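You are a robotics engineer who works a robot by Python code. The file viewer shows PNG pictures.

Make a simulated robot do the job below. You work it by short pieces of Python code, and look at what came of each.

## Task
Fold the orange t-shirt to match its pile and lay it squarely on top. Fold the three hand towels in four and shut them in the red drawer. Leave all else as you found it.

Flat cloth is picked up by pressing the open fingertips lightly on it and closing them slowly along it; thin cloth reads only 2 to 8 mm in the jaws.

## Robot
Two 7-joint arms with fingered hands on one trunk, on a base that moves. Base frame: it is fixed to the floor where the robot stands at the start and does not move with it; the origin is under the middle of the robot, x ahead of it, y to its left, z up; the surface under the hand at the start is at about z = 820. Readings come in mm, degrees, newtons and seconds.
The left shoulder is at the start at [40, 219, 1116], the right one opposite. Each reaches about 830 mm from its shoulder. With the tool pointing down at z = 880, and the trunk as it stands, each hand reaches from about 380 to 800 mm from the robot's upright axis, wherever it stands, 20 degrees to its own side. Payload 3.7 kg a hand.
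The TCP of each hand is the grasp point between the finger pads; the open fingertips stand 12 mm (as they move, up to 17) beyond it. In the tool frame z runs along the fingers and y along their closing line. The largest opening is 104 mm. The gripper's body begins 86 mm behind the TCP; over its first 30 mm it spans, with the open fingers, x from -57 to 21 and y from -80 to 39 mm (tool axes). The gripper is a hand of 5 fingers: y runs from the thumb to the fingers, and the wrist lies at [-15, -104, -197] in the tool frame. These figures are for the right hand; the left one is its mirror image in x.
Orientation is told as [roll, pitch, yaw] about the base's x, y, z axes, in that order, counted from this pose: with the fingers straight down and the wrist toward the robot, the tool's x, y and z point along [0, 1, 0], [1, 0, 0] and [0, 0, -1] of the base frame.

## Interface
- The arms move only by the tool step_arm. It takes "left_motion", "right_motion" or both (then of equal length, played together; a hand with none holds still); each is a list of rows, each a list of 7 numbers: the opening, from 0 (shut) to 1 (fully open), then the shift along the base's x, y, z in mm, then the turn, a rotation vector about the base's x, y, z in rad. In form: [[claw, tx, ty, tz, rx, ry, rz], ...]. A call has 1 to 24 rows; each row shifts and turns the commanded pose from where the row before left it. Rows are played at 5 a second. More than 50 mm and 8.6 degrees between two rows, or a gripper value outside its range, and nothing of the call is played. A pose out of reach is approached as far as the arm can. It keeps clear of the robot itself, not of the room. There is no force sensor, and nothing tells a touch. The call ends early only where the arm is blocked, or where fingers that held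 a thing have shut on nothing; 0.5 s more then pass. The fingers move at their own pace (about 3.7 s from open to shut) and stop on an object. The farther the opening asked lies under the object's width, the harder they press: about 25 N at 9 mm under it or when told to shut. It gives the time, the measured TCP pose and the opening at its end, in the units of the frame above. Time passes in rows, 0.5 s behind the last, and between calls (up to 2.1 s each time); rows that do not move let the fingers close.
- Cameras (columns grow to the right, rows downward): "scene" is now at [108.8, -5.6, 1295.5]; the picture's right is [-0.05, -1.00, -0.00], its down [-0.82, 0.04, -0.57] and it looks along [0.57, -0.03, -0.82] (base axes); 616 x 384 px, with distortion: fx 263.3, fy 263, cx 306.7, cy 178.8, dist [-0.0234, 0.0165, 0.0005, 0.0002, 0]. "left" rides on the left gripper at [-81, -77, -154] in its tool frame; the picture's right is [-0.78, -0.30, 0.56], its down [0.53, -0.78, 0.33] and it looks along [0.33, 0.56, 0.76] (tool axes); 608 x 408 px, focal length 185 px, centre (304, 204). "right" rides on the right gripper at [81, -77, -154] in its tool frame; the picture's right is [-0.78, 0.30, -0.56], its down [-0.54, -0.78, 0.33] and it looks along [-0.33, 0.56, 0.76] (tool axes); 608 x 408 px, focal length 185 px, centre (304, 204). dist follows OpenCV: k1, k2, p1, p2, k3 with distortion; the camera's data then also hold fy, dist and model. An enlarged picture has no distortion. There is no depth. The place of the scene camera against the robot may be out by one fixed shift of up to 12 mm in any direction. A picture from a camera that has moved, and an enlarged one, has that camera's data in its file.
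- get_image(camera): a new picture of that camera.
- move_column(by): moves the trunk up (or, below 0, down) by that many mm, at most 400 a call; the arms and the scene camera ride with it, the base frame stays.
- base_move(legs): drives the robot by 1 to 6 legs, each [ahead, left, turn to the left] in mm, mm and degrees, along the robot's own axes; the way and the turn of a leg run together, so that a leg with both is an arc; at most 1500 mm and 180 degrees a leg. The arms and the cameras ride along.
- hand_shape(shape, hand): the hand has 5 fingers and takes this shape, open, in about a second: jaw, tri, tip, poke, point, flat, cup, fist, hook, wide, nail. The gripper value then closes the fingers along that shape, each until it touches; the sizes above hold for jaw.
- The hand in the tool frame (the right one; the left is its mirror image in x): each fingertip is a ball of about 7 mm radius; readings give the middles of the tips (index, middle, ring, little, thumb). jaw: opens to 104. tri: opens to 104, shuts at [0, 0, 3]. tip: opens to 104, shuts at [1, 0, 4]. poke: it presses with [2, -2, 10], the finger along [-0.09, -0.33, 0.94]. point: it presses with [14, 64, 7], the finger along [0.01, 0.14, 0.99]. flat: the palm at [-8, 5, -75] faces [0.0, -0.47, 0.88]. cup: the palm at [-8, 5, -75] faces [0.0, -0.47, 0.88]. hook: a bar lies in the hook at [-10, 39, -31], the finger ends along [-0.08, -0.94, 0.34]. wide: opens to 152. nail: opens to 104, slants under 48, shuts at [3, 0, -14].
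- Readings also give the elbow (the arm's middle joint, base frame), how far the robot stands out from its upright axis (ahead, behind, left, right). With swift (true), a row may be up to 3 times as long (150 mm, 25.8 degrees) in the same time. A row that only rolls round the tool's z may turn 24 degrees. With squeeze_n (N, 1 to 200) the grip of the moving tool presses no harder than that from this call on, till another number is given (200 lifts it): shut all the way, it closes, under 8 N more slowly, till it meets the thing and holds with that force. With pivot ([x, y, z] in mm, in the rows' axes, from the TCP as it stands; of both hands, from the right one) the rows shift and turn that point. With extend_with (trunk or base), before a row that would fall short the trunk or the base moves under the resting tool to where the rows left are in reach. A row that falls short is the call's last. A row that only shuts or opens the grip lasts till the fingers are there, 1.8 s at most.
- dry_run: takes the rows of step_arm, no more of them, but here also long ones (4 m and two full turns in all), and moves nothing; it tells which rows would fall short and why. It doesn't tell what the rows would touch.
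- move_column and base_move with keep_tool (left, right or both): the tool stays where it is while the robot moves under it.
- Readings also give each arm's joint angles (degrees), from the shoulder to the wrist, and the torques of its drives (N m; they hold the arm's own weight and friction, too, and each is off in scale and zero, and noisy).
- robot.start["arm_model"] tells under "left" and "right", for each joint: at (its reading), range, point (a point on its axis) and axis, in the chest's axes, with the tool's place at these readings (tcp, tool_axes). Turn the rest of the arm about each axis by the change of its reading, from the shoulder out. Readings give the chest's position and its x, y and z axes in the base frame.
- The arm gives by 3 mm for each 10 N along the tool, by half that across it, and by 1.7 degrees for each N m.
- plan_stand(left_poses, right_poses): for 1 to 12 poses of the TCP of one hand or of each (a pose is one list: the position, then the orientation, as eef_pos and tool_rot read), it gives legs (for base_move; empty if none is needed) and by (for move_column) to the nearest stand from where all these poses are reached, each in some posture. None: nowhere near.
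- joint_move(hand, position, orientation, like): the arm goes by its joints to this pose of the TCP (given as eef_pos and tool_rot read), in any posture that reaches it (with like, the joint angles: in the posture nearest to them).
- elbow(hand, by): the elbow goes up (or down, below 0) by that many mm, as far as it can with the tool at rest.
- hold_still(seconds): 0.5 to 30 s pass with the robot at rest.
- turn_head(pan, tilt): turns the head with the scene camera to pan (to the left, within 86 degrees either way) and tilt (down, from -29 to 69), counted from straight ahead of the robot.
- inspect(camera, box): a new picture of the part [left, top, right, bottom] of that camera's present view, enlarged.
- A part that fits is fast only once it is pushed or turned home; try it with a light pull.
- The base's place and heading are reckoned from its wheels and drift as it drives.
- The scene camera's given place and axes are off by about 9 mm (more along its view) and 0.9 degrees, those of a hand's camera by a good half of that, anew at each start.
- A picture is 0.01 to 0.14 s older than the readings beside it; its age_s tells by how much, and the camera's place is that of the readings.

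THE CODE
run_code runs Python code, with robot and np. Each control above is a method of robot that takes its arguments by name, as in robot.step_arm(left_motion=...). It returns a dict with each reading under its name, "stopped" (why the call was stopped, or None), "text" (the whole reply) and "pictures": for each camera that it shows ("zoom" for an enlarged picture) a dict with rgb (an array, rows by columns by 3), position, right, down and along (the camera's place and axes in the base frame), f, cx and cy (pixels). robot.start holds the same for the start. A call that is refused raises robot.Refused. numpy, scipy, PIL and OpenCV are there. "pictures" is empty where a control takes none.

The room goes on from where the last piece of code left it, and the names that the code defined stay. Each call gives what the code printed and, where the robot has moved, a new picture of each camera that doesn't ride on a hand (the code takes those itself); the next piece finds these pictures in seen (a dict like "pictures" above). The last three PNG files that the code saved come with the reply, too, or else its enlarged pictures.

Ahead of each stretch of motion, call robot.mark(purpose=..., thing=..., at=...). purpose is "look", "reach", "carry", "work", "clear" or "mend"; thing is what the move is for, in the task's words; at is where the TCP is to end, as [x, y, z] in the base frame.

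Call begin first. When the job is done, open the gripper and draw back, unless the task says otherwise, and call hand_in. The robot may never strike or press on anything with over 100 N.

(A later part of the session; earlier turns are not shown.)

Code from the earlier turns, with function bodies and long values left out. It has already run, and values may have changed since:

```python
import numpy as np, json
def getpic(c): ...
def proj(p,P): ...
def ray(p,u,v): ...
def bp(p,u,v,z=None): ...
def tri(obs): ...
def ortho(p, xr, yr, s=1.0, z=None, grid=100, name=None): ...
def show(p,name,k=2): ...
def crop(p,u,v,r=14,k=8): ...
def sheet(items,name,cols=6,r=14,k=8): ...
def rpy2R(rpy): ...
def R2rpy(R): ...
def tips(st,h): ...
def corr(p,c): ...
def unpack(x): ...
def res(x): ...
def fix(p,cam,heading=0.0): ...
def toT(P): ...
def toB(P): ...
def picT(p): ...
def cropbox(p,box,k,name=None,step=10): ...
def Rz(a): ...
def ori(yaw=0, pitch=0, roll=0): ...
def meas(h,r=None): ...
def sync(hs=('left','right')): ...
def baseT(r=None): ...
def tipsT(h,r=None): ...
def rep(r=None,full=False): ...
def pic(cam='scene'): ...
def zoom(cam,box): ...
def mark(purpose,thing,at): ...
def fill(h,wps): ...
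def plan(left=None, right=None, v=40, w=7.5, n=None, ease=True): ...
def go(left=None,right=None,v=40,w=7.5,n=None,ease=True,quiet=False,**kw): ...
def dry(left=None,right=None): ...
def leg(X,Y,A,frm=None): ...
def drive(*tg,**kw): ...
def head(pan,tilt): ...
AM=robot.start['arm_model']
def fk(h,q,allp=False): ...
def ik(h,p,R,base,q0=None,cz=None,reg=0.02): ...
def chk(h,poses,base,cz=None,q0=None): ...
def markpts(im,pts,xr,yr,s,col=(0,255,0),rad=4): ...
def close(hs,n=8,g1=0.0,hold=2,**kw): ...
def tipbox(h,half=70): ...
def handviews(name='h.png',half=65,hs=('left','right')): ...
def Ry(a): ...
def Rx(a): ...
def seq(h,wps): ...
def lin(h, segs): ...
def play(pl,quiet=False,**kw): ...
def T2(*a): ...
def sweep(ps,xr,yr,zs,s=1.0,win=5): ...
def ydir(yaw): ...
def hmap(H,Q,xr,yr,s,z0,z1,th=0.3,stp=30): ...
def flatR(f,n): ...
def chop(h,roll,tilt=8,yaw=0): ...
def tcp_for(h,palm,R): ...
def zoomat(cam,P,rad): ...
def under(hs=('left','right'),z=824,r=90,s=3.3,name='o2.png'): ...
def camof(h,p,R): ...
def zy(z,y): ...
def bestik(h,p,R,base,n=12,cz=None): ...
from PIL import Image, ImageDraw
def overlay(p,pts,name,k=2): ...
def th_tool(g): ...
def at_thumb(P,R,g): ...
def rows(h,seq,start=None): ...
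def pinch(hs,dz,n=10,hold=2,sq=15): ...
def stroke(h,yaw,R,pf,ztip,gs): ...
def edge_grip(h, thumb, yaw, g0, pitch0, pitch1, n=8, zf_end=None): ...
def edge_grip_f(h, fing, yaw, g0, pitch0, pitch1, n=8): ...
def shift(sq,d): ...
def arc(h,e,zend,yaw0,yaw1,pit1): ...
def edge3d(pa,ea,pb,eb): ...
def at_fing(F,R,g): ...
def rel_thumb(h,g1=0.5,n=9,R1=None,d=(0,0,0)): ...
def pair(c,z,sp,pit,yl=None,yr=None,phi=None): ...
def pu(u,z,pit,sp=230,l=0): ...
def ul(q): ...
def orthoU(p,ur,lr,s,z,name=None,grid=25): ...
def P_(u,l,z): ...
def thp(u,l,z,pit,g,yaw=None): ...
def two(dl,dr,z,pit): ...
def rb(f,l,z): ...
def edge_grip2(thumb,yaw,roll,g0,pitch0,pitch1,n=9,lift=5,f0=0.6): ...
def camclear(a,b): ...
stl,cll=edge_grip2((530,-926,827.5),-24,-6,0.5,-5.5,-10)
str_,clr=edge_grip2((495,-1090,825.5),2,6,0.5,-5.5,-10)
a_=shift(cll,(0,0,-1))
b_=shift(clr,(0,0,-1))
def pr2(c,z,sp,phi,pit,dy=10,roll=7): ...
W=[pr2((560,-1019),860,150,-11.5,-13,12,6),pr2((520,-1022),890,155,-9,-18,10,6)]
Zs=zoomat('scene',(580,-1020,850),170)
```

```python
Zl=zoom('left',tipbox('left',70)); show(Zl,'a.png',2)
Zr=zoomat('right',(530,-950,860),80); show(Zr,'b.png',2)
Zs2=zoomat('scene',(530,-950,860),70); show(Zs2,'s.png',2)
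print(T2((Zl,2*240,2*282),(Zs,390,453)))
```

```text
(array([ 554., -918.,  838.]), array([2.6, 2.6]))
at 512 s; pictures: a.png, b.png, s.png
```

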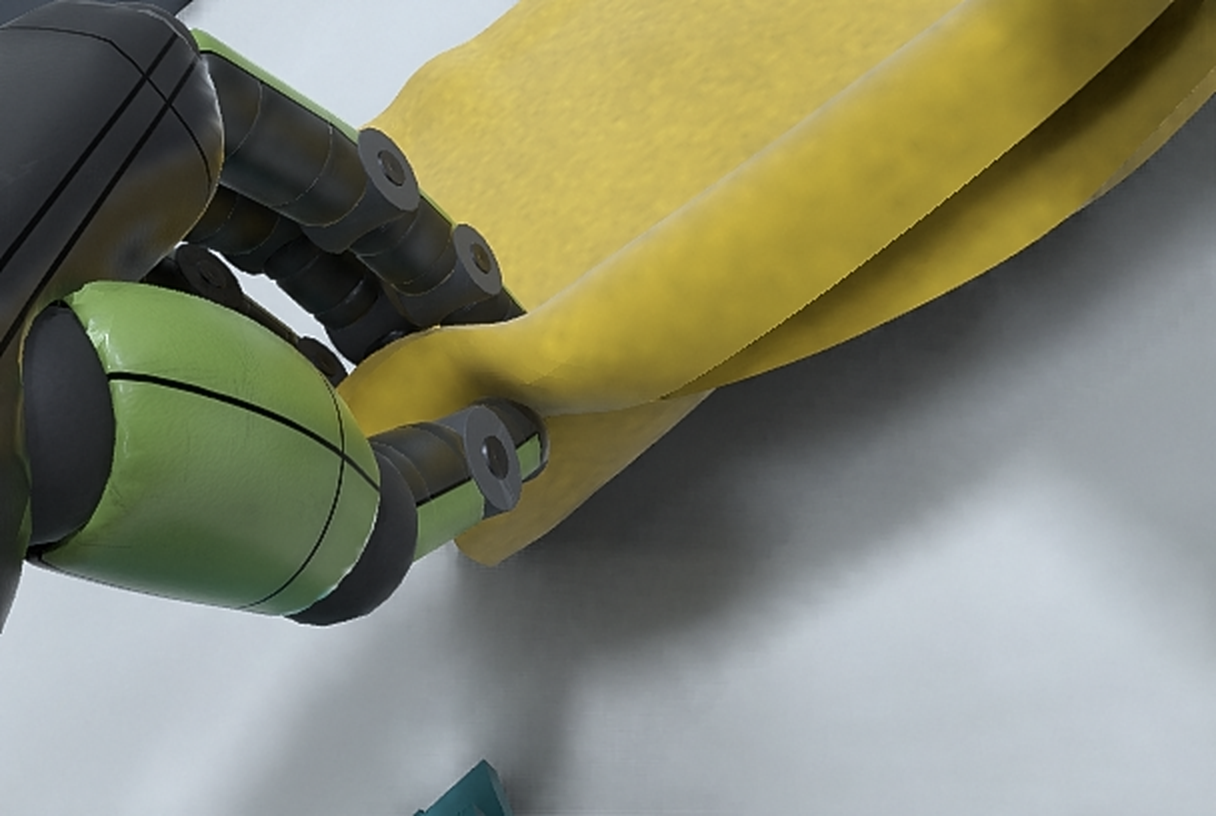

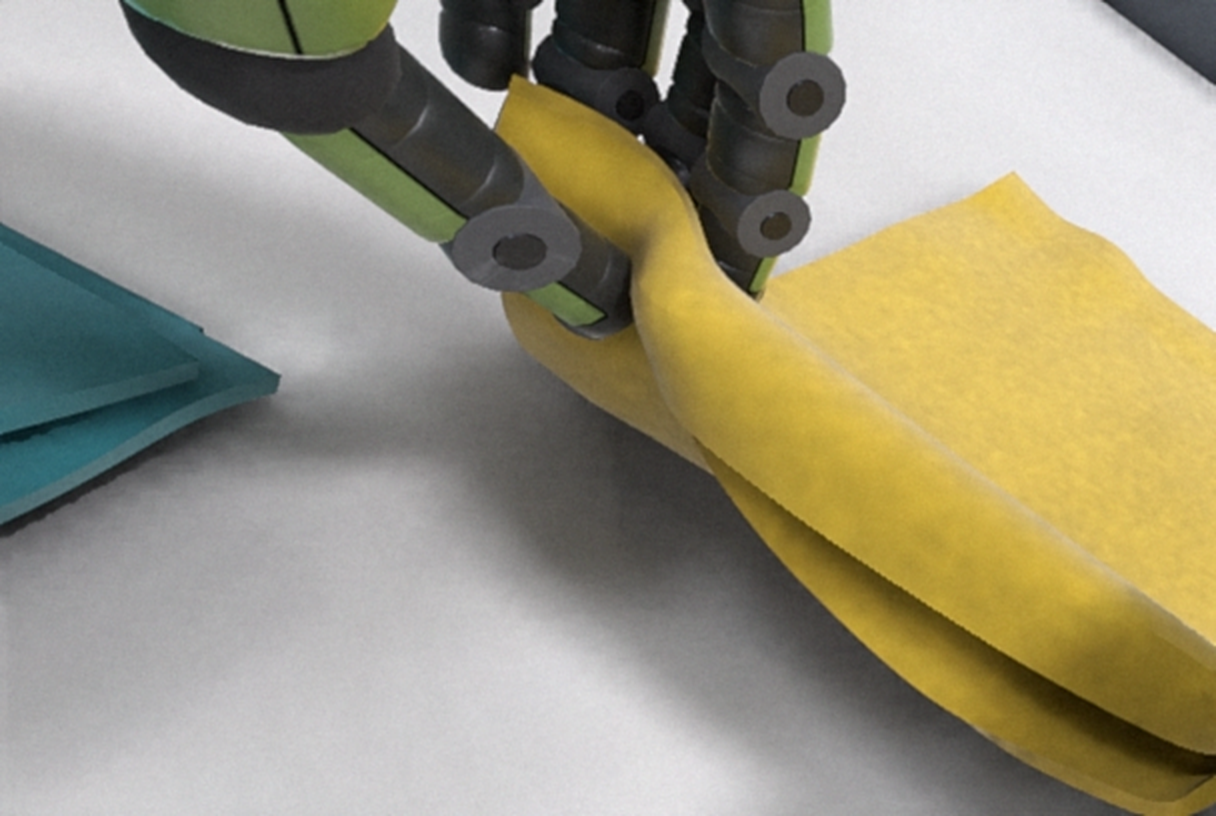

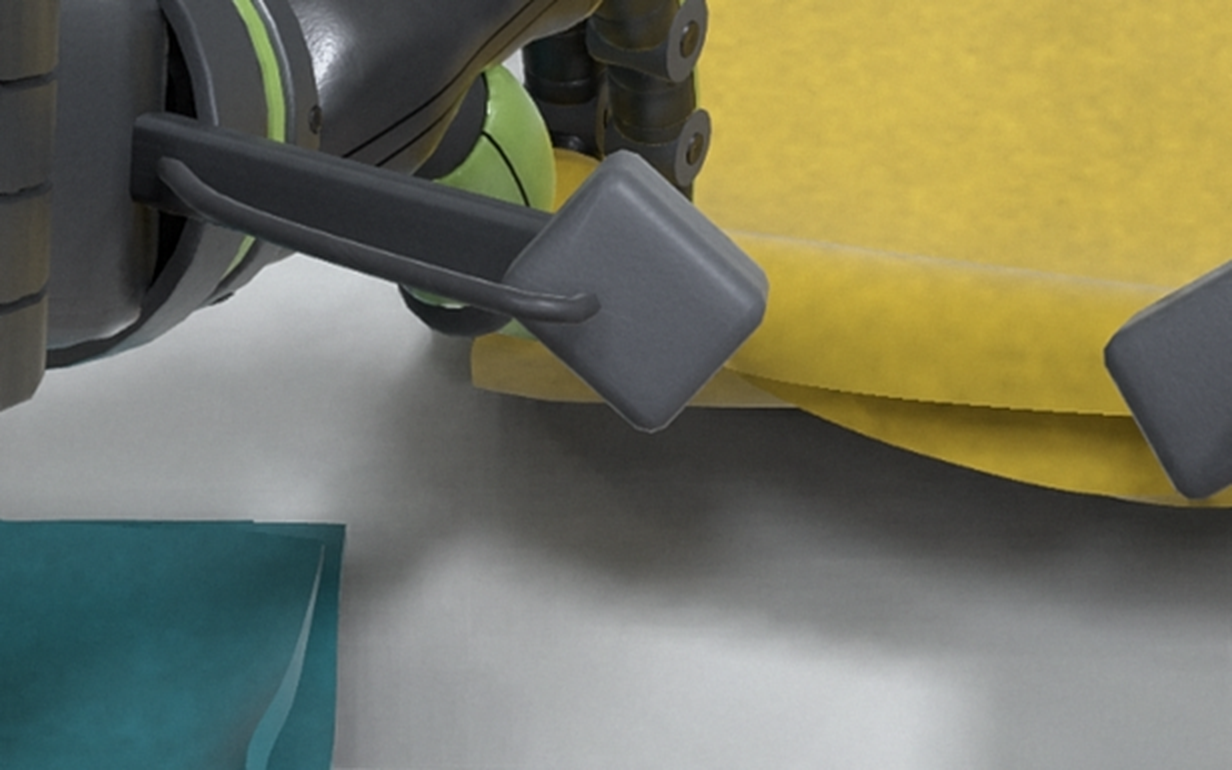

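```python
W=[pr2((450,-1036),897,156,-3,-18,10,6),pr2((355,-1042),905,156,1,-15,10,6)]
W2=[pr2((385,-1042),922,156,0,-8,10,7),pr2((450,-1042),905,156,0,3,10,9),pr2((495,-1042),860,156,0,12,10,11)]
print([round(camclear(*w)) for w in W+W2])
r=dry(left=[w[0] for w in W+W2],right=[w[1] for w in W+W2])
if r['text'].startswith('every row'):
    mark('work','yellow hand towel',(495,-965,860))
    go(left=[w[0] for w in W],right=[w[1] for w in W],v=24)
    handviews(half=110)
    Zs=zoomat('scene',(480,-1030,840),200); show(Zs,'s.png',2)
    ortho(Zs,(300,700),(-1230,-860),2.6,z=830,grid=25,name='o.png')
```

```text
[72, 69, 69, 70, 71]
right hand would fall short: row 2 (row 2: joint 4 at its end (1 is at the shoulder); short by 15.0 mm and 1.0 degrees; another posture of the arm reaches the last pose; with extend_with the robot looks for a place from which the rows are in reach)
left fingertips at the last pose, as now bent (base frame): [[765.0, -787.0, 854.0], [761.0, -768.0, 852.0], [753.0, -753.0, 853.0], [755.0, -735.0, 862.0], [746.0, -783.0, 861.0]]
right fingertips at the last pose, as now bent (base frame): [[803.0, -919.0, 855.0], [810.0, -934.0, 852.0], [814.0, -952.0, 853.0], [825.0, -965.0, 862.0], [791.0, -931.0, 859.0]]
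at 512 s; pictures: scene
```

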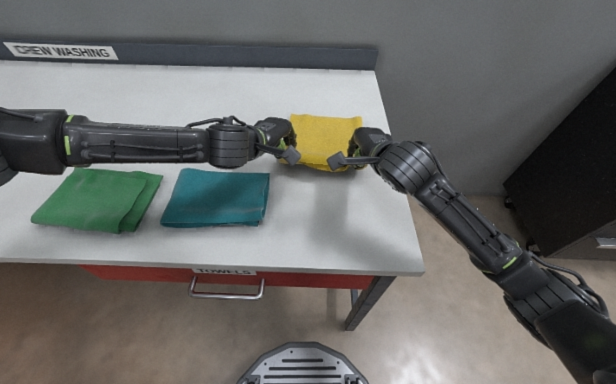

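```python
W=[pr2((450,-1036),897,156,-3,-12,10,6),pr2((362,-1042),905,156,1,-4,10,7)]
W2=[pr2((390,-1042),922,156,0,0,10,8),pr2((450,-1042),905,156,0,6,10,10),pr2((495,-1042),860,156,0,12,10,11)]
print([round(camclear(*w)) for w in W+W2])
r=dry(left=[w[0] for w in W+W2],right=[w[1] for w in W+W2])
if r['text'].startswith('every row'):
    mark('work','yellow hand towel',(495,-965,860))
    go(left=[w[0] for w in W],right=[w[1] for w in W],v=24)
    handviews(half=110)
    Zs=zoomat('scene',(480,-1030,840),200); show(Zs,'s.png',2)
    ortho(Zs,(300,700),(-1230,-860),2.6,z=830,grid=25,name='o.png')
```

```text
[67, 65, 67, 72, 71]
every row is in reach
left fingertips at the last pose, as now bent (base frame): [[765.0, -787.0, 854.0], [761.0, -769.0, 852.0], [753.0, -753.0, 853.0], [755.0, -735.0, 862.0], [746.0, -784.0, 861.0]]
right fingertips at the last pose, as now bent (base frame): [[803.0, -919.0, 855.0], [810.0, -934.0, 852.0], [814.0, -952.0, 853.0], [825.0, -965.0, 862.0], [791.0, -931.0, 859.0]]
t 514.3 stopped: None base [ -25.08 -982.28    0.4 ] chest z 1154.8
  left T [ 359.5 -965.2  904.4] rpy [-7.1 -4.2 -8.9] err [-1.2 -1.2 -0.6] w 5.9 tipz [902.3 900.2 901.3 911.4 901.6] elb [ 300. -625. 1151.]
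  right T [  362.2 -1121.3   904.3] rpy [ 7.  -4.  11.2] err [-1.2 -1.3 -0.7] w 3.8 tipz [902.  899.3 901.  911.5 902.1] elb [  137. -1412.   951.]
at 514 s; pictures: scene, h.png, s.png, o.png
```

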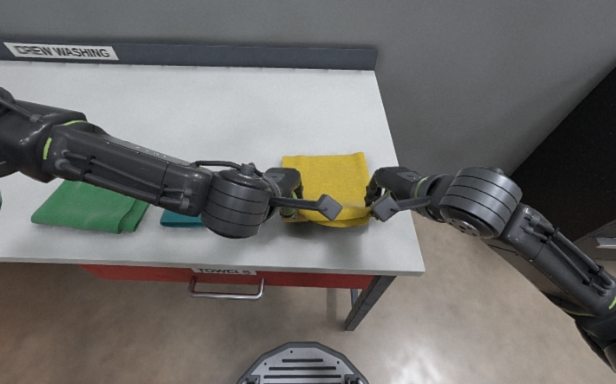

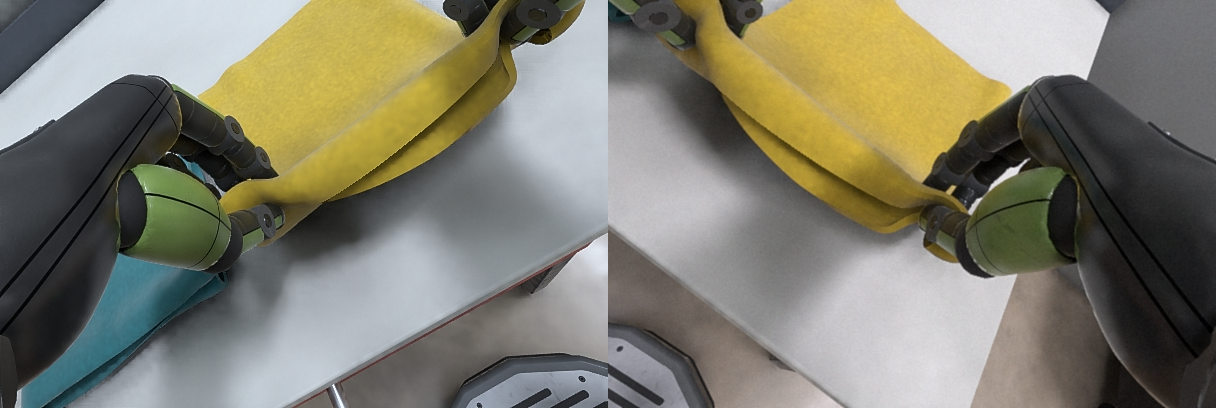

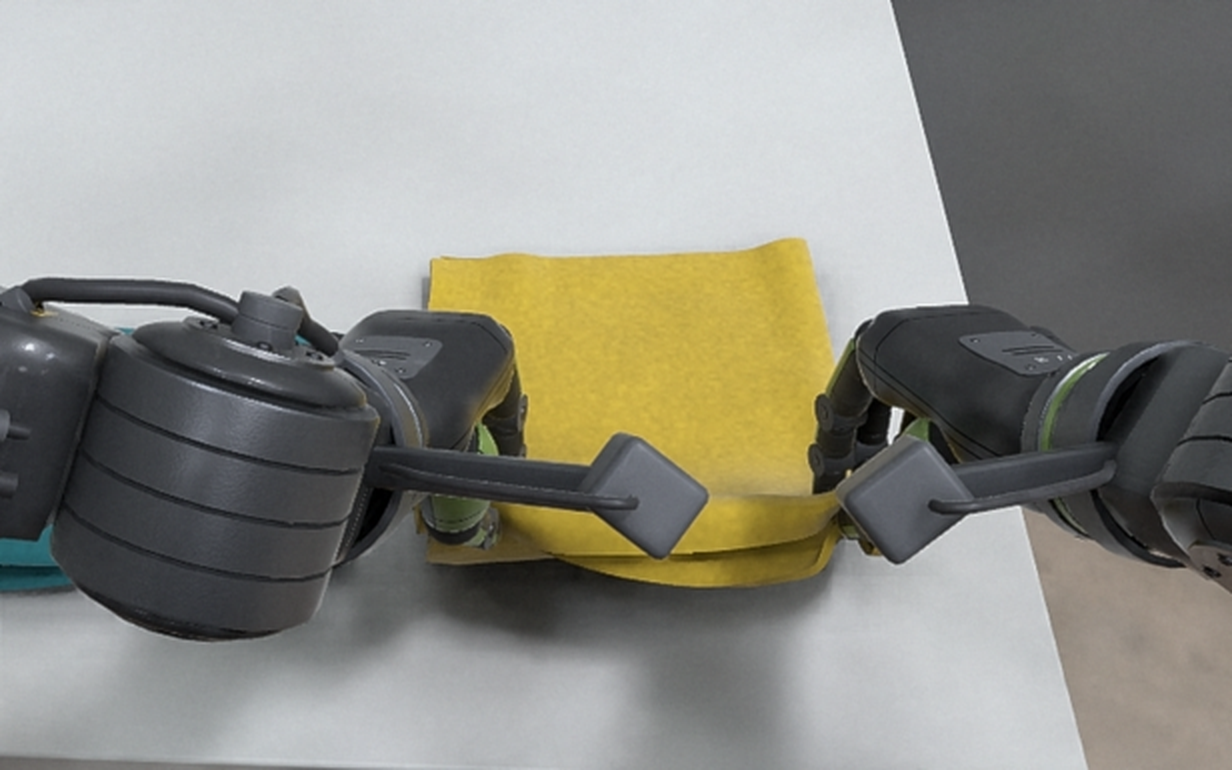

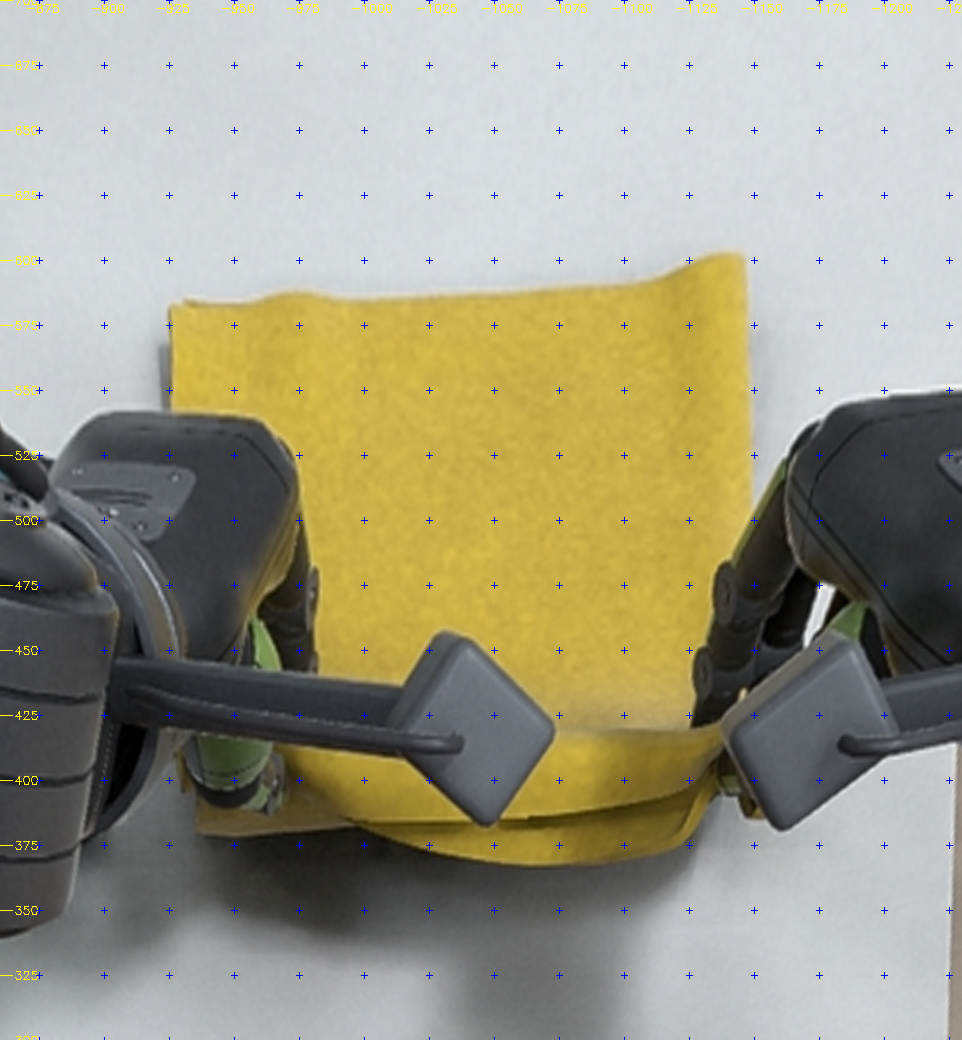

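```python
W=[pr2((392,-1041),932,156,1,0,10,8),pr2((440,-1039),941,156,2,4,10,9),pr2((492,-1038),912,156,2,10,10,11),pr2((524,-1037),876,156,2,16,10,13)]
print([round(camclear(*w)) for w in W])
r=dry(left=[w[0] for w in W],right=[w[1] for w in W])
if r['text'].startswith('every row'):
    go(left=[w[0] for w in W],right=[w[1] for w in W],v=20)
    handviews(half=110)
    Zs=zoomat('scene',(510,-1030,840),170); show(Zs,'s.png',2)
    ortho(Zs,(380,680),(-1230,-860),2.6,z=835,grid=25,name='o.png')
```

```text
[67, 69, 74, 78]
every row is in reach
left fingertips at the last pose, as now bent (base frame): [[789.0, -774.0, 870.0], [784.0, -756.0, 867.0], [775.0, -741.0, 869.0], [776.0, -723.0, 876.0], [769.0, -771.0, 876.0]]
right fingertips at the last pose, as now bent (base frame): [[832.0, -905.0, 870.0], [838.0, -921.0, 867.0], [842.0, -938.0, 868.0], [853.0, -951.0, 876.0], [821.0, -917.0, 876.0]]
t 517.2 stopped: None base [ -25.08 -982.28    0.4 ] chest z 1153.6
  left T [ 520.7 -960.5  875.9] rpy [-12.9  16.   -8. ] err [-0.6 -1.4 -0.1] w 5.4 tipz [870.3 866.7 868.7 875.9 876.2] elb [ 312. -657. 1137.]
  right T [  526.6 -1116.1   875.8] rpy [13.  16.1 12. ] err [-0.1 -1.2 -0.2] w 2.9 tipz [870.4 867.  868.3 876.2 875.3] elb [  254. -1325.   982.]
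at 517 s; pictures: scene, h.png, s.png, o.png
```

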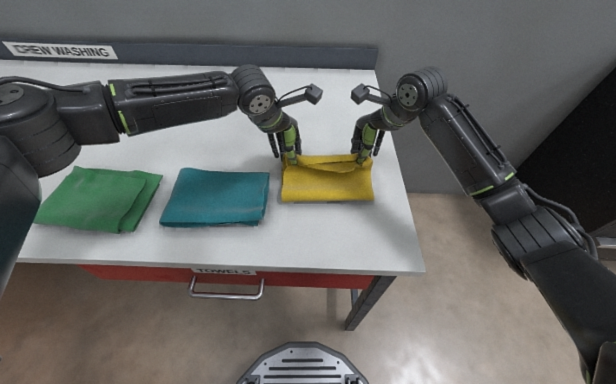

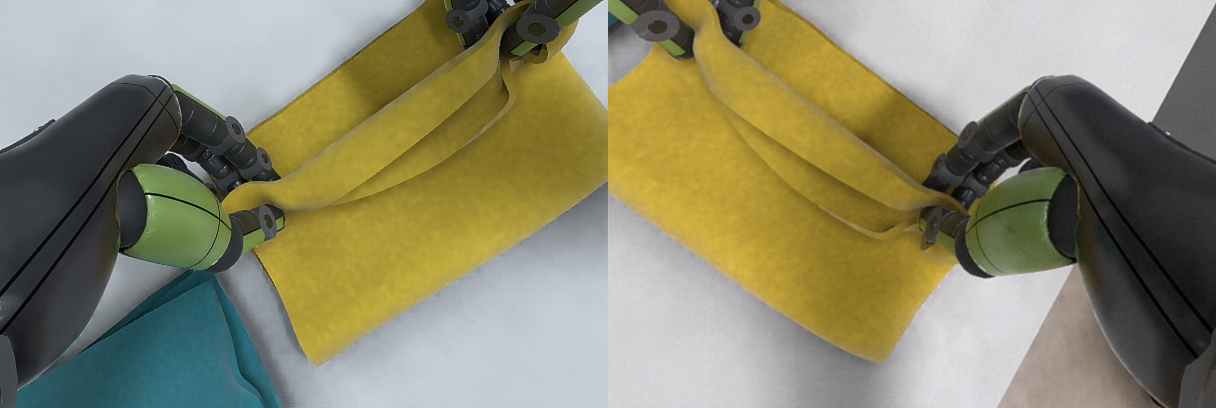

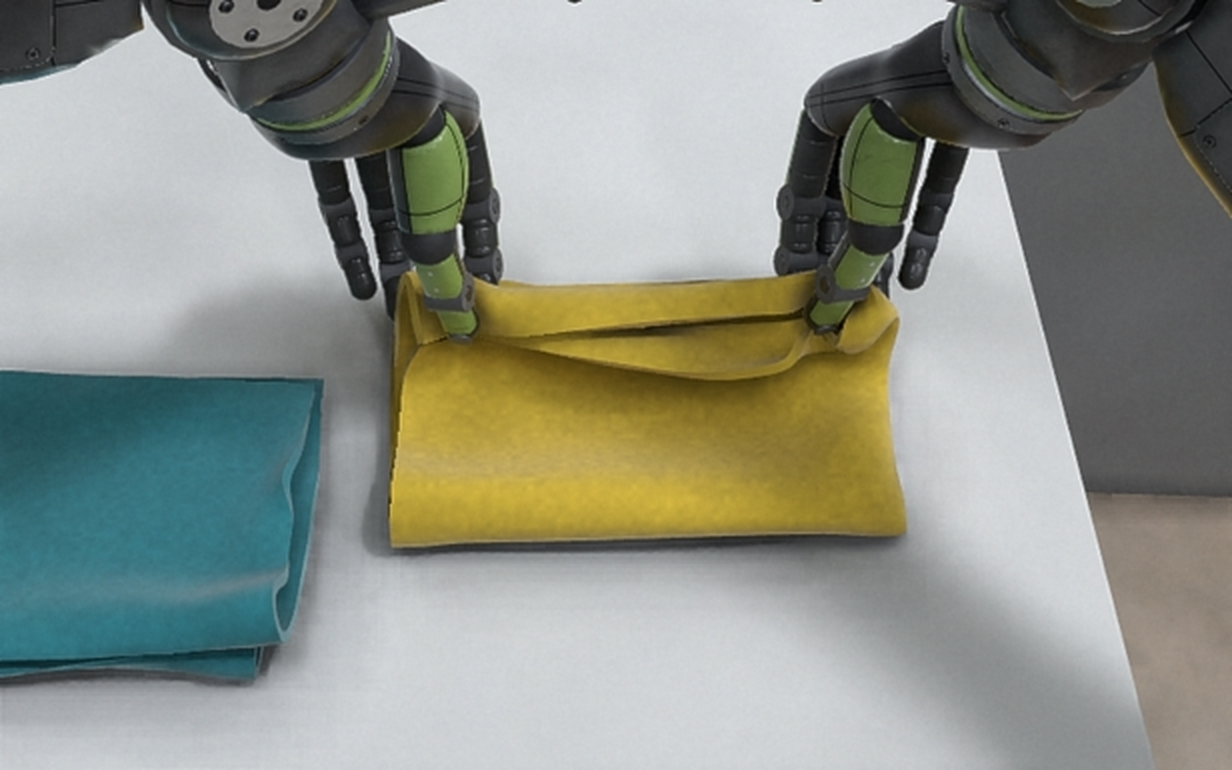

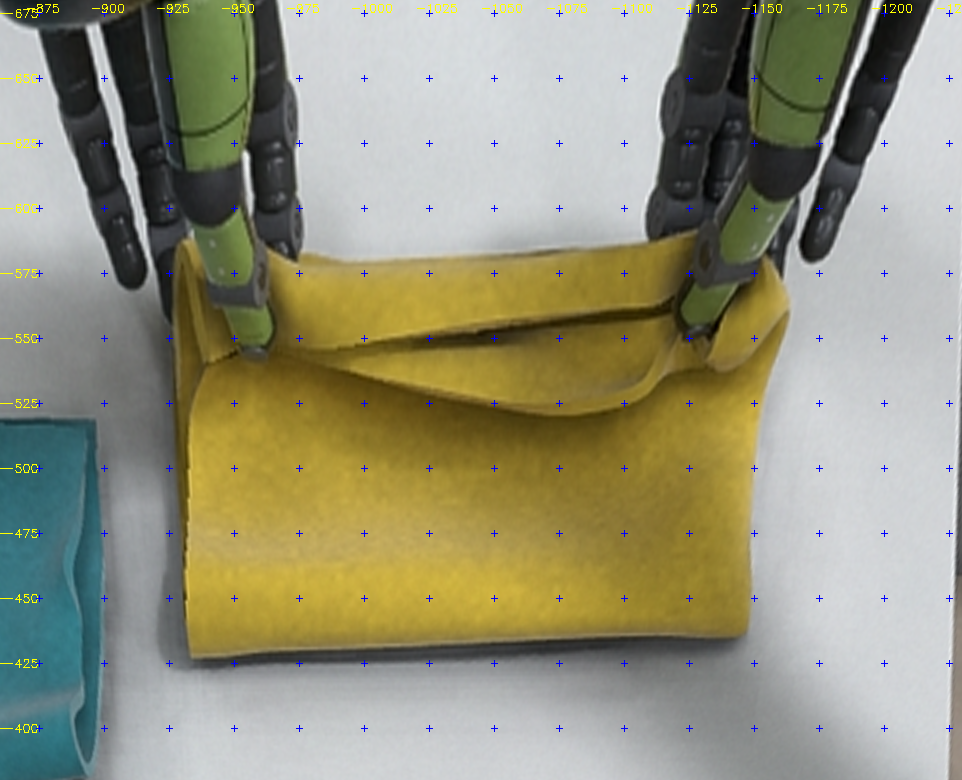

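```python
w=pr2((536,-1036),862,156,2,12,10,11)
go(left=[w[0]],right=[w[1]],v=12,quiet=True)
w=pr2((545,-1036),864,156,2,-2,10,7)
mark('clear','yellow hand towel',w[0][0])
play({'left':lin('left',[(w[0][0],w[0][1],0.7,12)]),'right':lin('right',[(w[1][0],w[1][1],0.7,12)])})
handviews(half=110)
Zs=zoomat('scene',(510,-1030,840),170); show(Zs,'s.png',2)
```

```text
t 522.1 stopped: None base [ -25.08 -982.28    0.4 ] chest z 1155.5
  left T [ 541.6 -959.3  864.4] rpy [-7.  -2.  -7.9] err [-0.7 -1.2  0.4] w 74.2 tipz [862.3 860.4 862.9 873.5 859.7] elb [ 309. -650. 1132.]
  right T [  547.4 -1114.3   864.7] rpy [ 6.8 -2.  12.1] err [-0.3 -0.3  0.7] w 72.2 tipz [863.2 861.4 862.9 874.8 860. ] elb [  223. -1341.   959.]
at 522 s; pictures: scene, h.png, s.png
```

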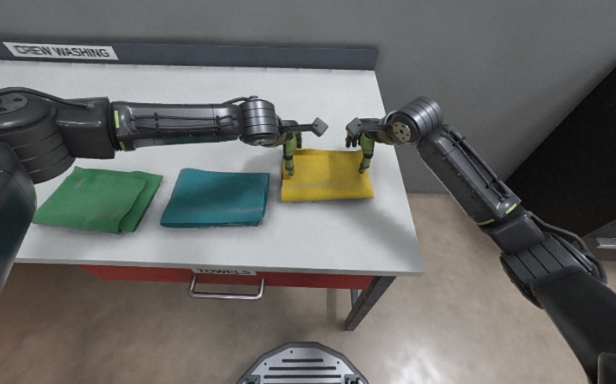

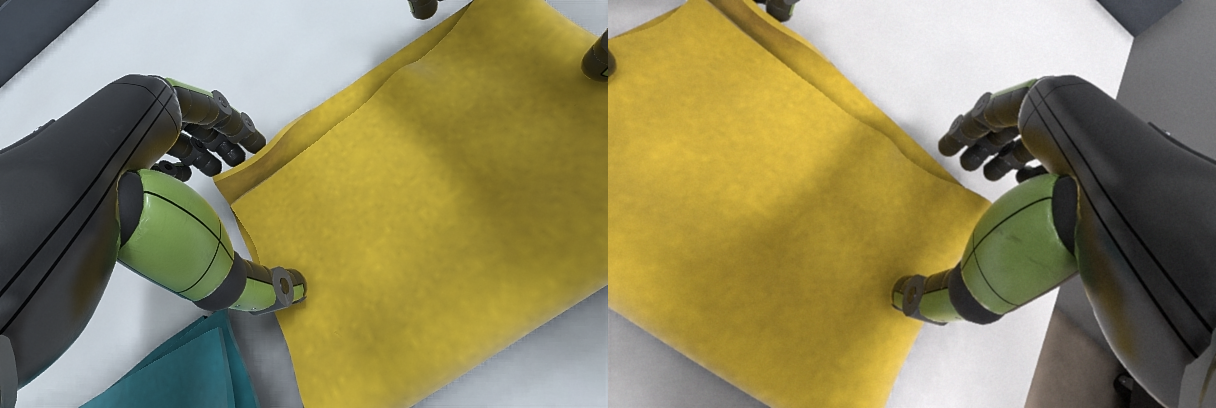

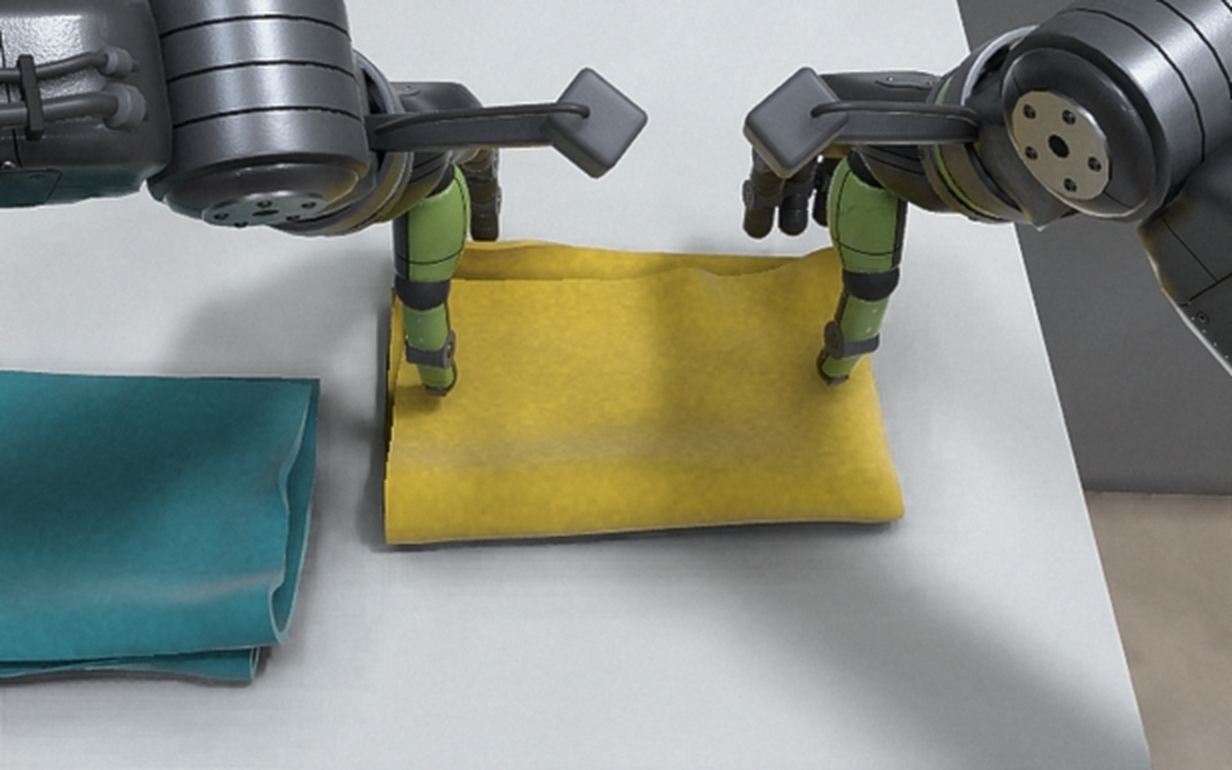

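```python
L=[((552,-957,895),ori(-8,-2,-6),0.7),((500,-880,940),ori(-4,0,-2),0.55),((400,-810,935),ori(0,0,0),0.35)]
Rr=[((556,-1116,895),ori(12,-2,6),0.7),((535,-1150,945),ori(8,-6,3),0.65),((490,-1190,975),ori(4,-10,0),0.6)]
r=dry(left=L,right=Rr)
if r['text'].startswith('every row'):
    mark('reach','red drawer',(270,-795,740))
    go(left=L,right=Rr,v=38)
    Hs=zoomat('scene',(270,-795,735),130); show(Hs,'s.png',2)
    pl=pic('left'); pr=pic('right'); Image.fromarray(np.hstack([pl['rgb'],pr['rgb']])).save('h.png')
    Zs=zoomat('scene',(510,-1030,840),170); show(Zs,'a.png',2)
```

```text
every row is in reach
left fingertips at the last pose, as now bent (base frame): [[659.0, -654.0, 932.0], [655.0, -638.0, 932.0], [651.0, -621.0, 936.0], [646.0, -608.0, 949.0], [574.0, -673.0, 933.0]]
right fingertips at the last pose, as now bent (base frame): [[851.0, -977.0, 979.0], [857.0, -993.0, 979.0], [863.0, -1008.0, 983.0], [867.0, -1023.0, 996.0], [773.0, -1013.0, 965.0]]
t 524.2 stopped: None base [ -25.08 -982.28    0.4 ] chest z 1154.5
  left T [ 398.7 -811.1  935.2] rpy [ 0.   0.  -0.3] err [-1.3 -1.1  0.2] w 37.3 tipz [931.1 932.1 934.3 947.3 932.7] elb [ 214. -517. 1183.]
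  right T [  489.8 -1189.6   975.2] rpy [ 0.1 -9.8  4.1] err [-0.2  0.4  0.2] w 62.5 tipz [977.7 977.9 981.2 994.1 964.8] elb [  198. -1405.   992.]
at 524 s; pictures: scene, s.png, h.png, a.png
```

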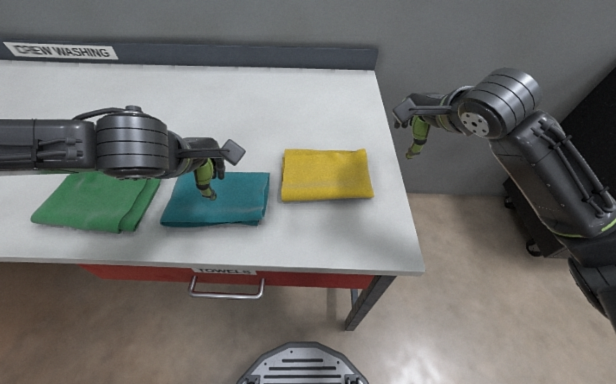

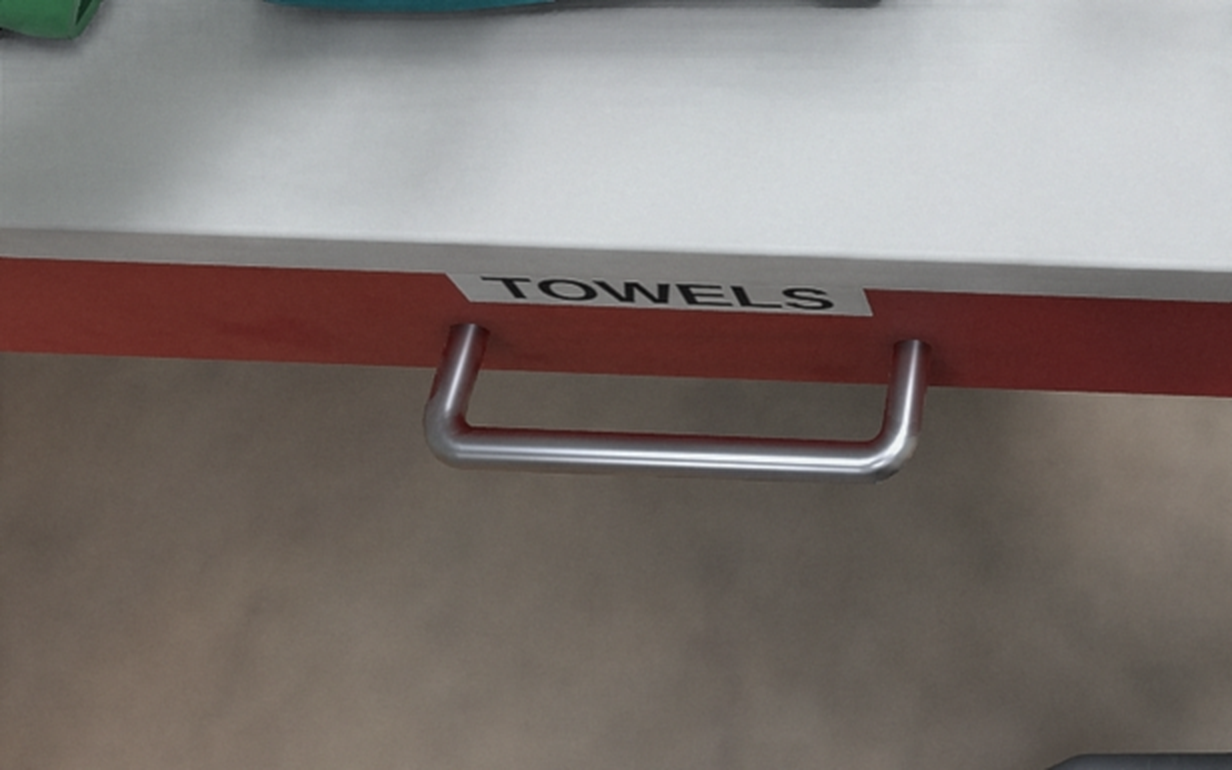

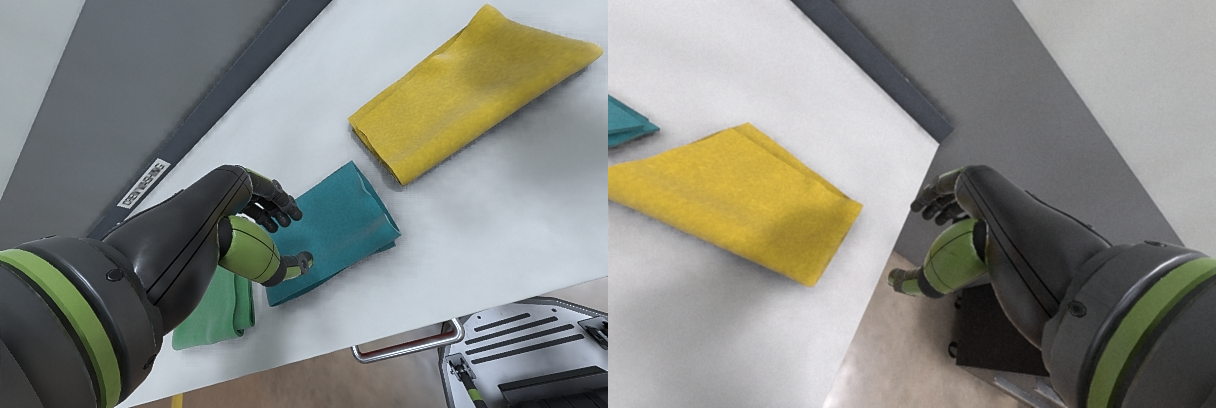

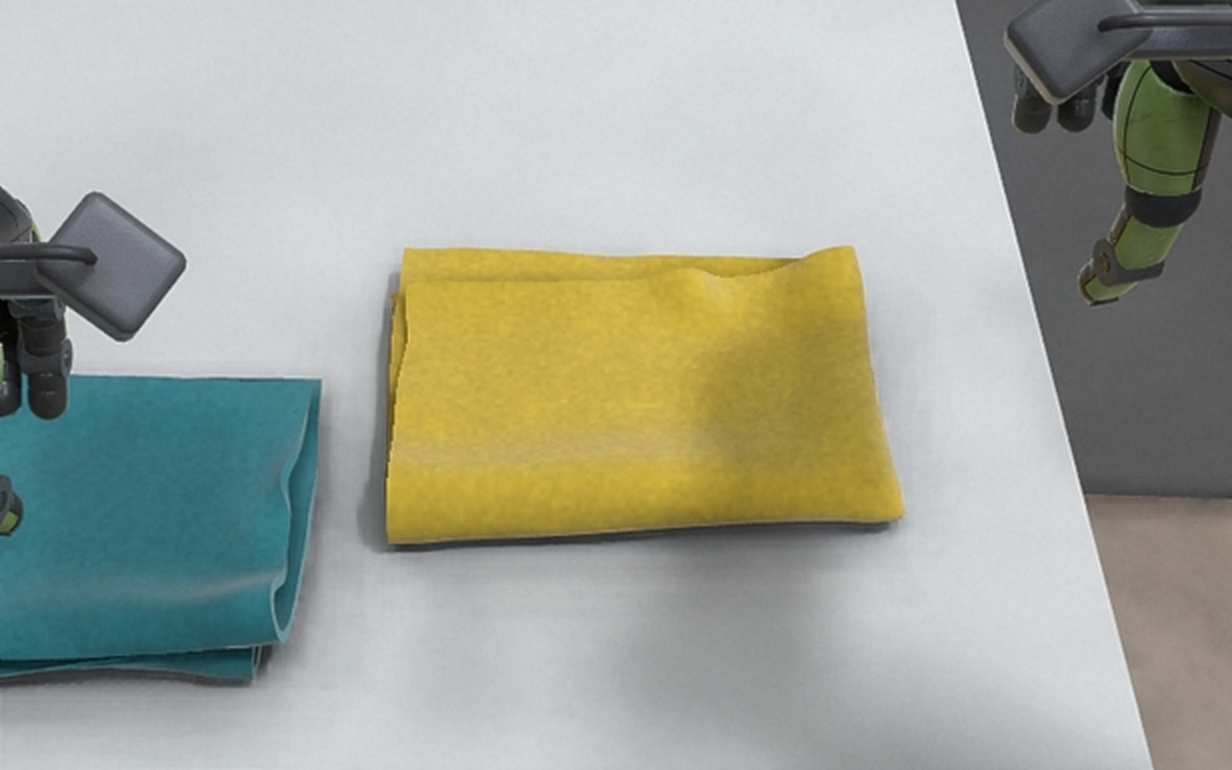

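```python
Hl=zoom('left',[330,280,490,387]); show(Hl,'a.png',2)
Bl=zoom('left',[420,280,608,408]); show(Bl,'b.png',2)
ps=pic()
print('table edge',[bp(ps,*uv,819.5).round(0) for uv in ((5,257),(200,263),(422,271))])
```

```text
table edge [array([ 298., -380.,  820.]), array([ 288., -776.,  820.]), array([  275., -1221.,   820.])]
at 524 s; pictures: a.png, b.png
```

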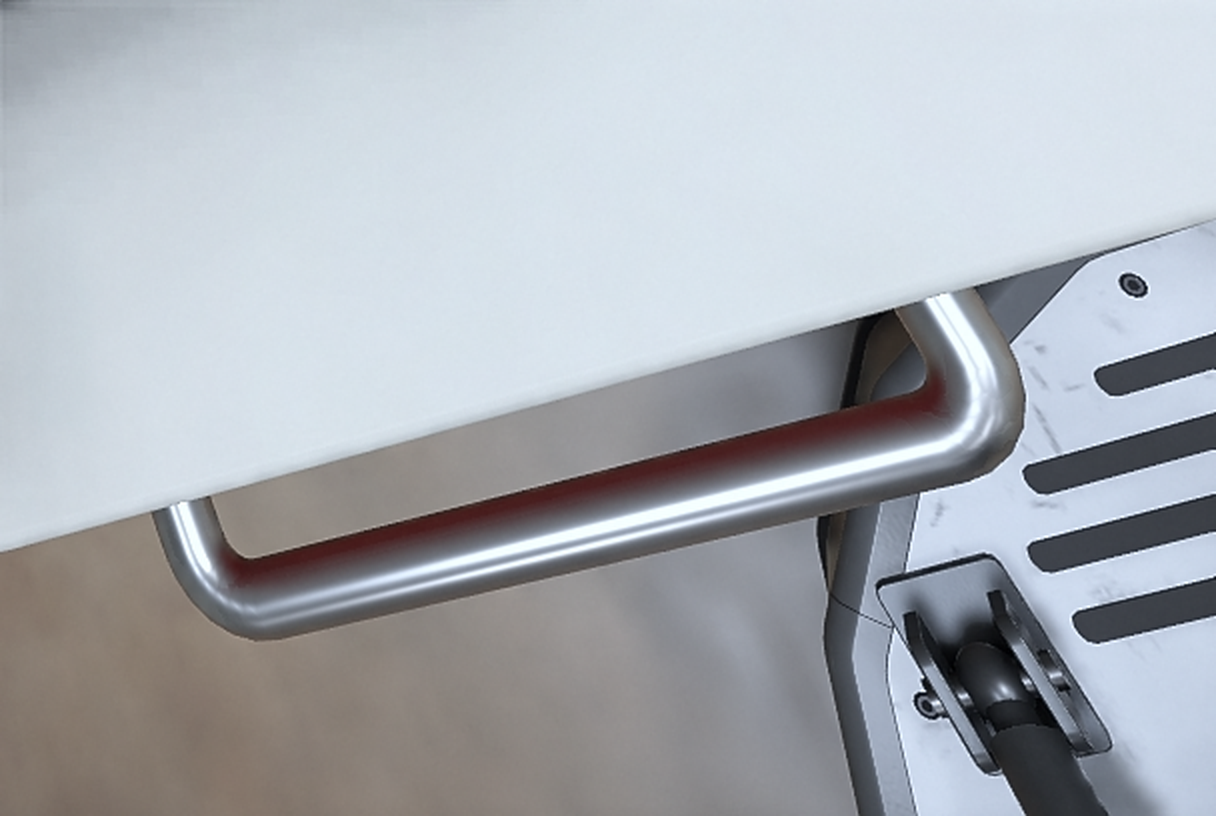

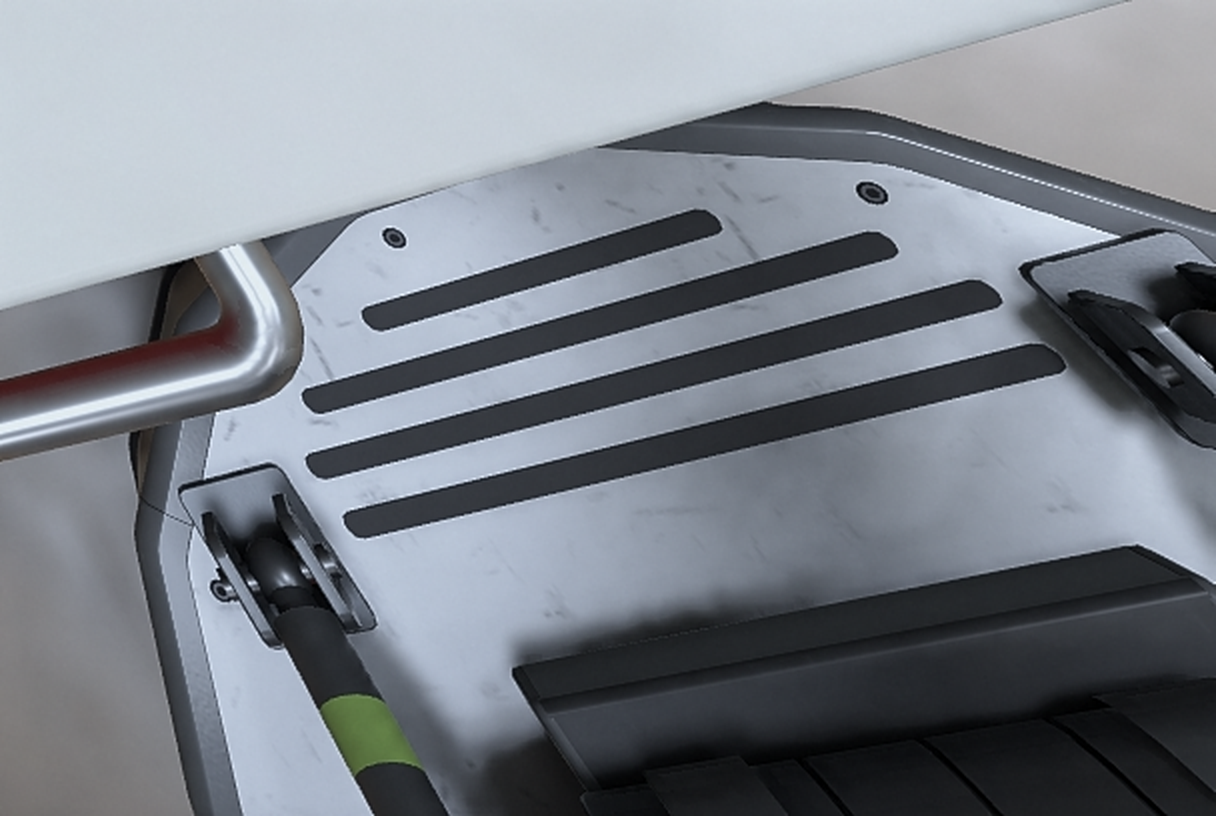

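```python
A_,e1=T2((Hs,440,447),(Hl,218,608)); B_,e2=T2((Hs,898,460),(Hl,1000,424)); print(A_,e1,B_,e2)
print('bar dir',np.degrees(np.arctan2(*(A_-B_)[1::-1])))
for z in (A_[2],):
    a,b=bp(Hl,218/2,608/2,z),bp(Hl,500,212,z); print('left cam only',a.round(1),b.round(1),np.degrees(np.arctan2(*(a-b)[1::-1])))
    a,b=bp(Hs,220,223.5,z),bp(Hs,449,230,z); print('scene only',a.round(1),b.round(1),np.degrees(np.arctan2(*(a-b)[1::-1])))
    print('posts at front',bp(Hs,470/2,330/2,z).round(0),bp(Hs,912/2,347/2,z).round(0))
    print('dia',np.linalg.norm(bp(Hl,300,(478)/2,z)-bp(Hl,308,562/2,z)))
a,b=bp(pl,130,403,819.5),bp(pl,606,275.5,819.5); print('table edge left cam',a.round(1),b.round(1),np.degrees(np.arctan2(*(a-b)[1::-1])))
a,b=bp(Hl,0,276,819.5),bp(Hl,607,110,819.5); print('table edge left cam zoom',a.round(1),b.round(1),np.degrees(np.arctan2(*(a-b)[1::-1])))
# drawer front: lower edge and table underside on planes x=const
def onX(p,u,v,X): d=ray(p,u,v); return p['position']+d*(X-p['position'][0])/d[0]
for X in (300,310): print(X,'front bottom',onX(Hs,330,188,X).round(0))
print('table underside',onX(Hs,330,140,288).round(0))
print('front ends',onX(ps,98,278,310).round(0),onX(ps,367,289,295).round(0))
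```

```text
[ 260. -723.  704.] [2.4 2.4] [ 255. -885.  707.] [2.4 2.4]
bar dir 88.23217294414394
left cam only [ 260.4 -720.7  704. ] [ 253.7 -883.   704. ] 87.65878247708018
scene only [ 259.8 -726.   704. ] [ 256.5 -887.2  704. ] 88.84655338165618
posts at front [ 301. -725.  704.] [ 296. -888.  704.]
dia 13.927043083737253
table edge left cam [ 322.1 -169.2  819.5] [  284.7 -1005.    819.5] 87.43768131698069
table edge left cam zoom [ 293.6 -738.4  819.5] [ 286.8 -921.8  819.5] 87.88967613731772
300 front bottom [ 300. -784.  656.]
310 front bottom [ 310. -775.  625.]
table underside [ 288. -817.  788.]
front ends [ 310. -463.  660.] [  295. -1147.   640.]
at 524 s; pictures: none, as the robot has not moved
```

```python
print(np.array(AM['left']['range']))
BAR=np.array([257,-804,705.])
for bx in (-25,-80,-140):
  for pit in (-30,-45,-60):
    sc,e,m,q,el=bestik('left',BAR+[3,0,-3],ori(-2,pit),(bx,-982,0.4),n=5)
    print(bx,pit,'err %.1f margin %.0f'%(e,m),q.round(0),el.round(0))
for pit in (-30,-45):
    r=dry(left=[((265,-806,920),ori(-2,-10),0.3),((232,-804,800),ori(-2,pit),0.3),(BAR+[3,0,-3],ori(-2,pit),0.3)])
```

```text
[[ -66.  170.]
 [ -23.  147.]
 [-147.  147.]
 [   2.  144.]
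 [-164.  164.]
 [-115.  115.]
 [-172.  172.]]
-25 -30 err 0.0 margin 24 [ 18.  52. -99. 120. -58. -80. 111.] [  70. -521.  955.]
-25 -45 err 0.0 margin 33 [  5.  48. -91. 109. 100.  82. -61.] [  30. -538.  930.]
-25 -60 err 0.0 margin 27 [ -1.  42. -85.  94.  83.  88. -51.] [   9. -564.  906.]
-80 -30 err 0.0 margin 27 [ 18.  52. -89. 117. -52. -72. 108.] [  20. -525.  952.]
-80 -45 err 0.0 margin 38 [ 12.  47. -89. 106. 107.  77. -61.] [   4. -541.  931.]
-80 -60 err 0.0 margin 33 [  5.  41. -83.  92.  87.  82. -51.] [ -21. -568.  904.]
-140 -30 err 0.0 margin 16 [  58.   41. -131.  112.  -34.  -83.  128.] [ 101. -564. 1013.]
-140 -45 err 0.0 margin 42 [ 19.  45. -88. 102. 113.  72. -60.] [ -25. -549.  932.]
-140 -60 err 0.0 margin 39 [ 10.  39. -80.  88.  91.  76. -49.] [ -54. -577.  901.]
left hand would fall short: row 1, 2, 3 (row 1: joint 4 at its end (1 is at the shoulder); short by 90.0 mm and 6.0 degrees; another posture of the arm reaches the last pose; with extend_with the robot looks for a place from which the rows are in reach)
left fingertips at the last pose, as now bent (base frame): [[504.0, -696.0, 711.0], [500.0, -679.0, 713.0], [496.0, -664.0, 716.0], [488.0, -650.0, 727.0], [461.0, -701.0, 688.0]]
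left hand would fall short: row 1, 2, 3 (row 1: joint 4 at its end (1 is at the shoulder); short by 90.0 mm and 6.0 degrees; another posture of the arm reaches the last pose; with extend_with the robot looks for a place from which the rows are in reach)
left fingertips at the last pose, as now bent (base frame): [[501.0, -696.0, 717.0], [497.0, -680.0, 718.0], [492.0, -665.0, 721.0], [481.0, -652.0, 731.0], [466.0, -700.0, 683.0]]
at 524 s; pictures: scene
```

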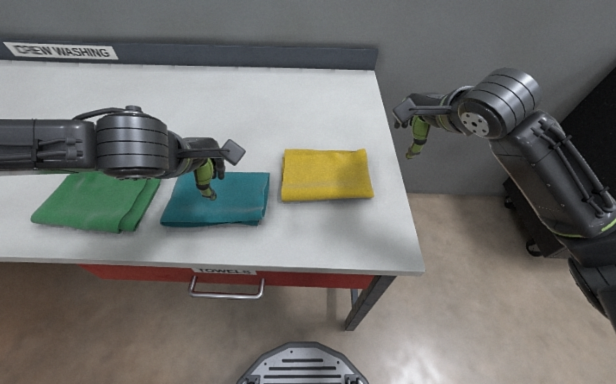

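```python
def dry_from(base,h,ws,pre=None):
    # emulate another stand: map poses from that stand to the present one
    b=baseT(); Rr_=Rz(b[2]-base[2]); out=[]
    for p,R,g in ws: out.append((np.array([b[0],b[1],0])+Rr_@(np.array(p,float)-[base[0],base[1],0]),Rr_@R,g))
    a={h+'_motion':rows(h,fill(h,out)[1:])}
    r=robot.dry_run(**a); print('  ',r['text'].split('\n')[0][:330]); return r
AX=np.array([np.cos(np.radians(-2.1)),np.sin(np.radians(-2.1)),0]); AL=np.array([-AX[1],AX[0],0])
for by,gy in ((-982,0),(-1020,15),(-1060,20)):
  for pit,yw in ((-40,-2),(-25,-2)):
    G=BAR+AL*gy; print(by,gy,pit,yw)
    ws=[((235,G[1],900),ori(yw,-15),0.3),((225,G[1],780),ori(yw,pit),0.3),(G,ori(yw,pit),0.3)]+[(G-AX*d,ori(yw,pit),0) for d in (100,160,200,240,280,310)]
    dry_from((-215,by,-2),'left',ws)
```

```text
-982 0 -40 -2
   every row is in reach
-982 0 -25 -2
   every row is in reach
-1020 15 -40 -2
   every row is in reach
-1020 15 -25 -2
   every row is in reach
-1060 20 -40 -2
   every row is in reach
-1060 20 -25 -2
   every row is in reach
at 524 s; pictures: scene
```

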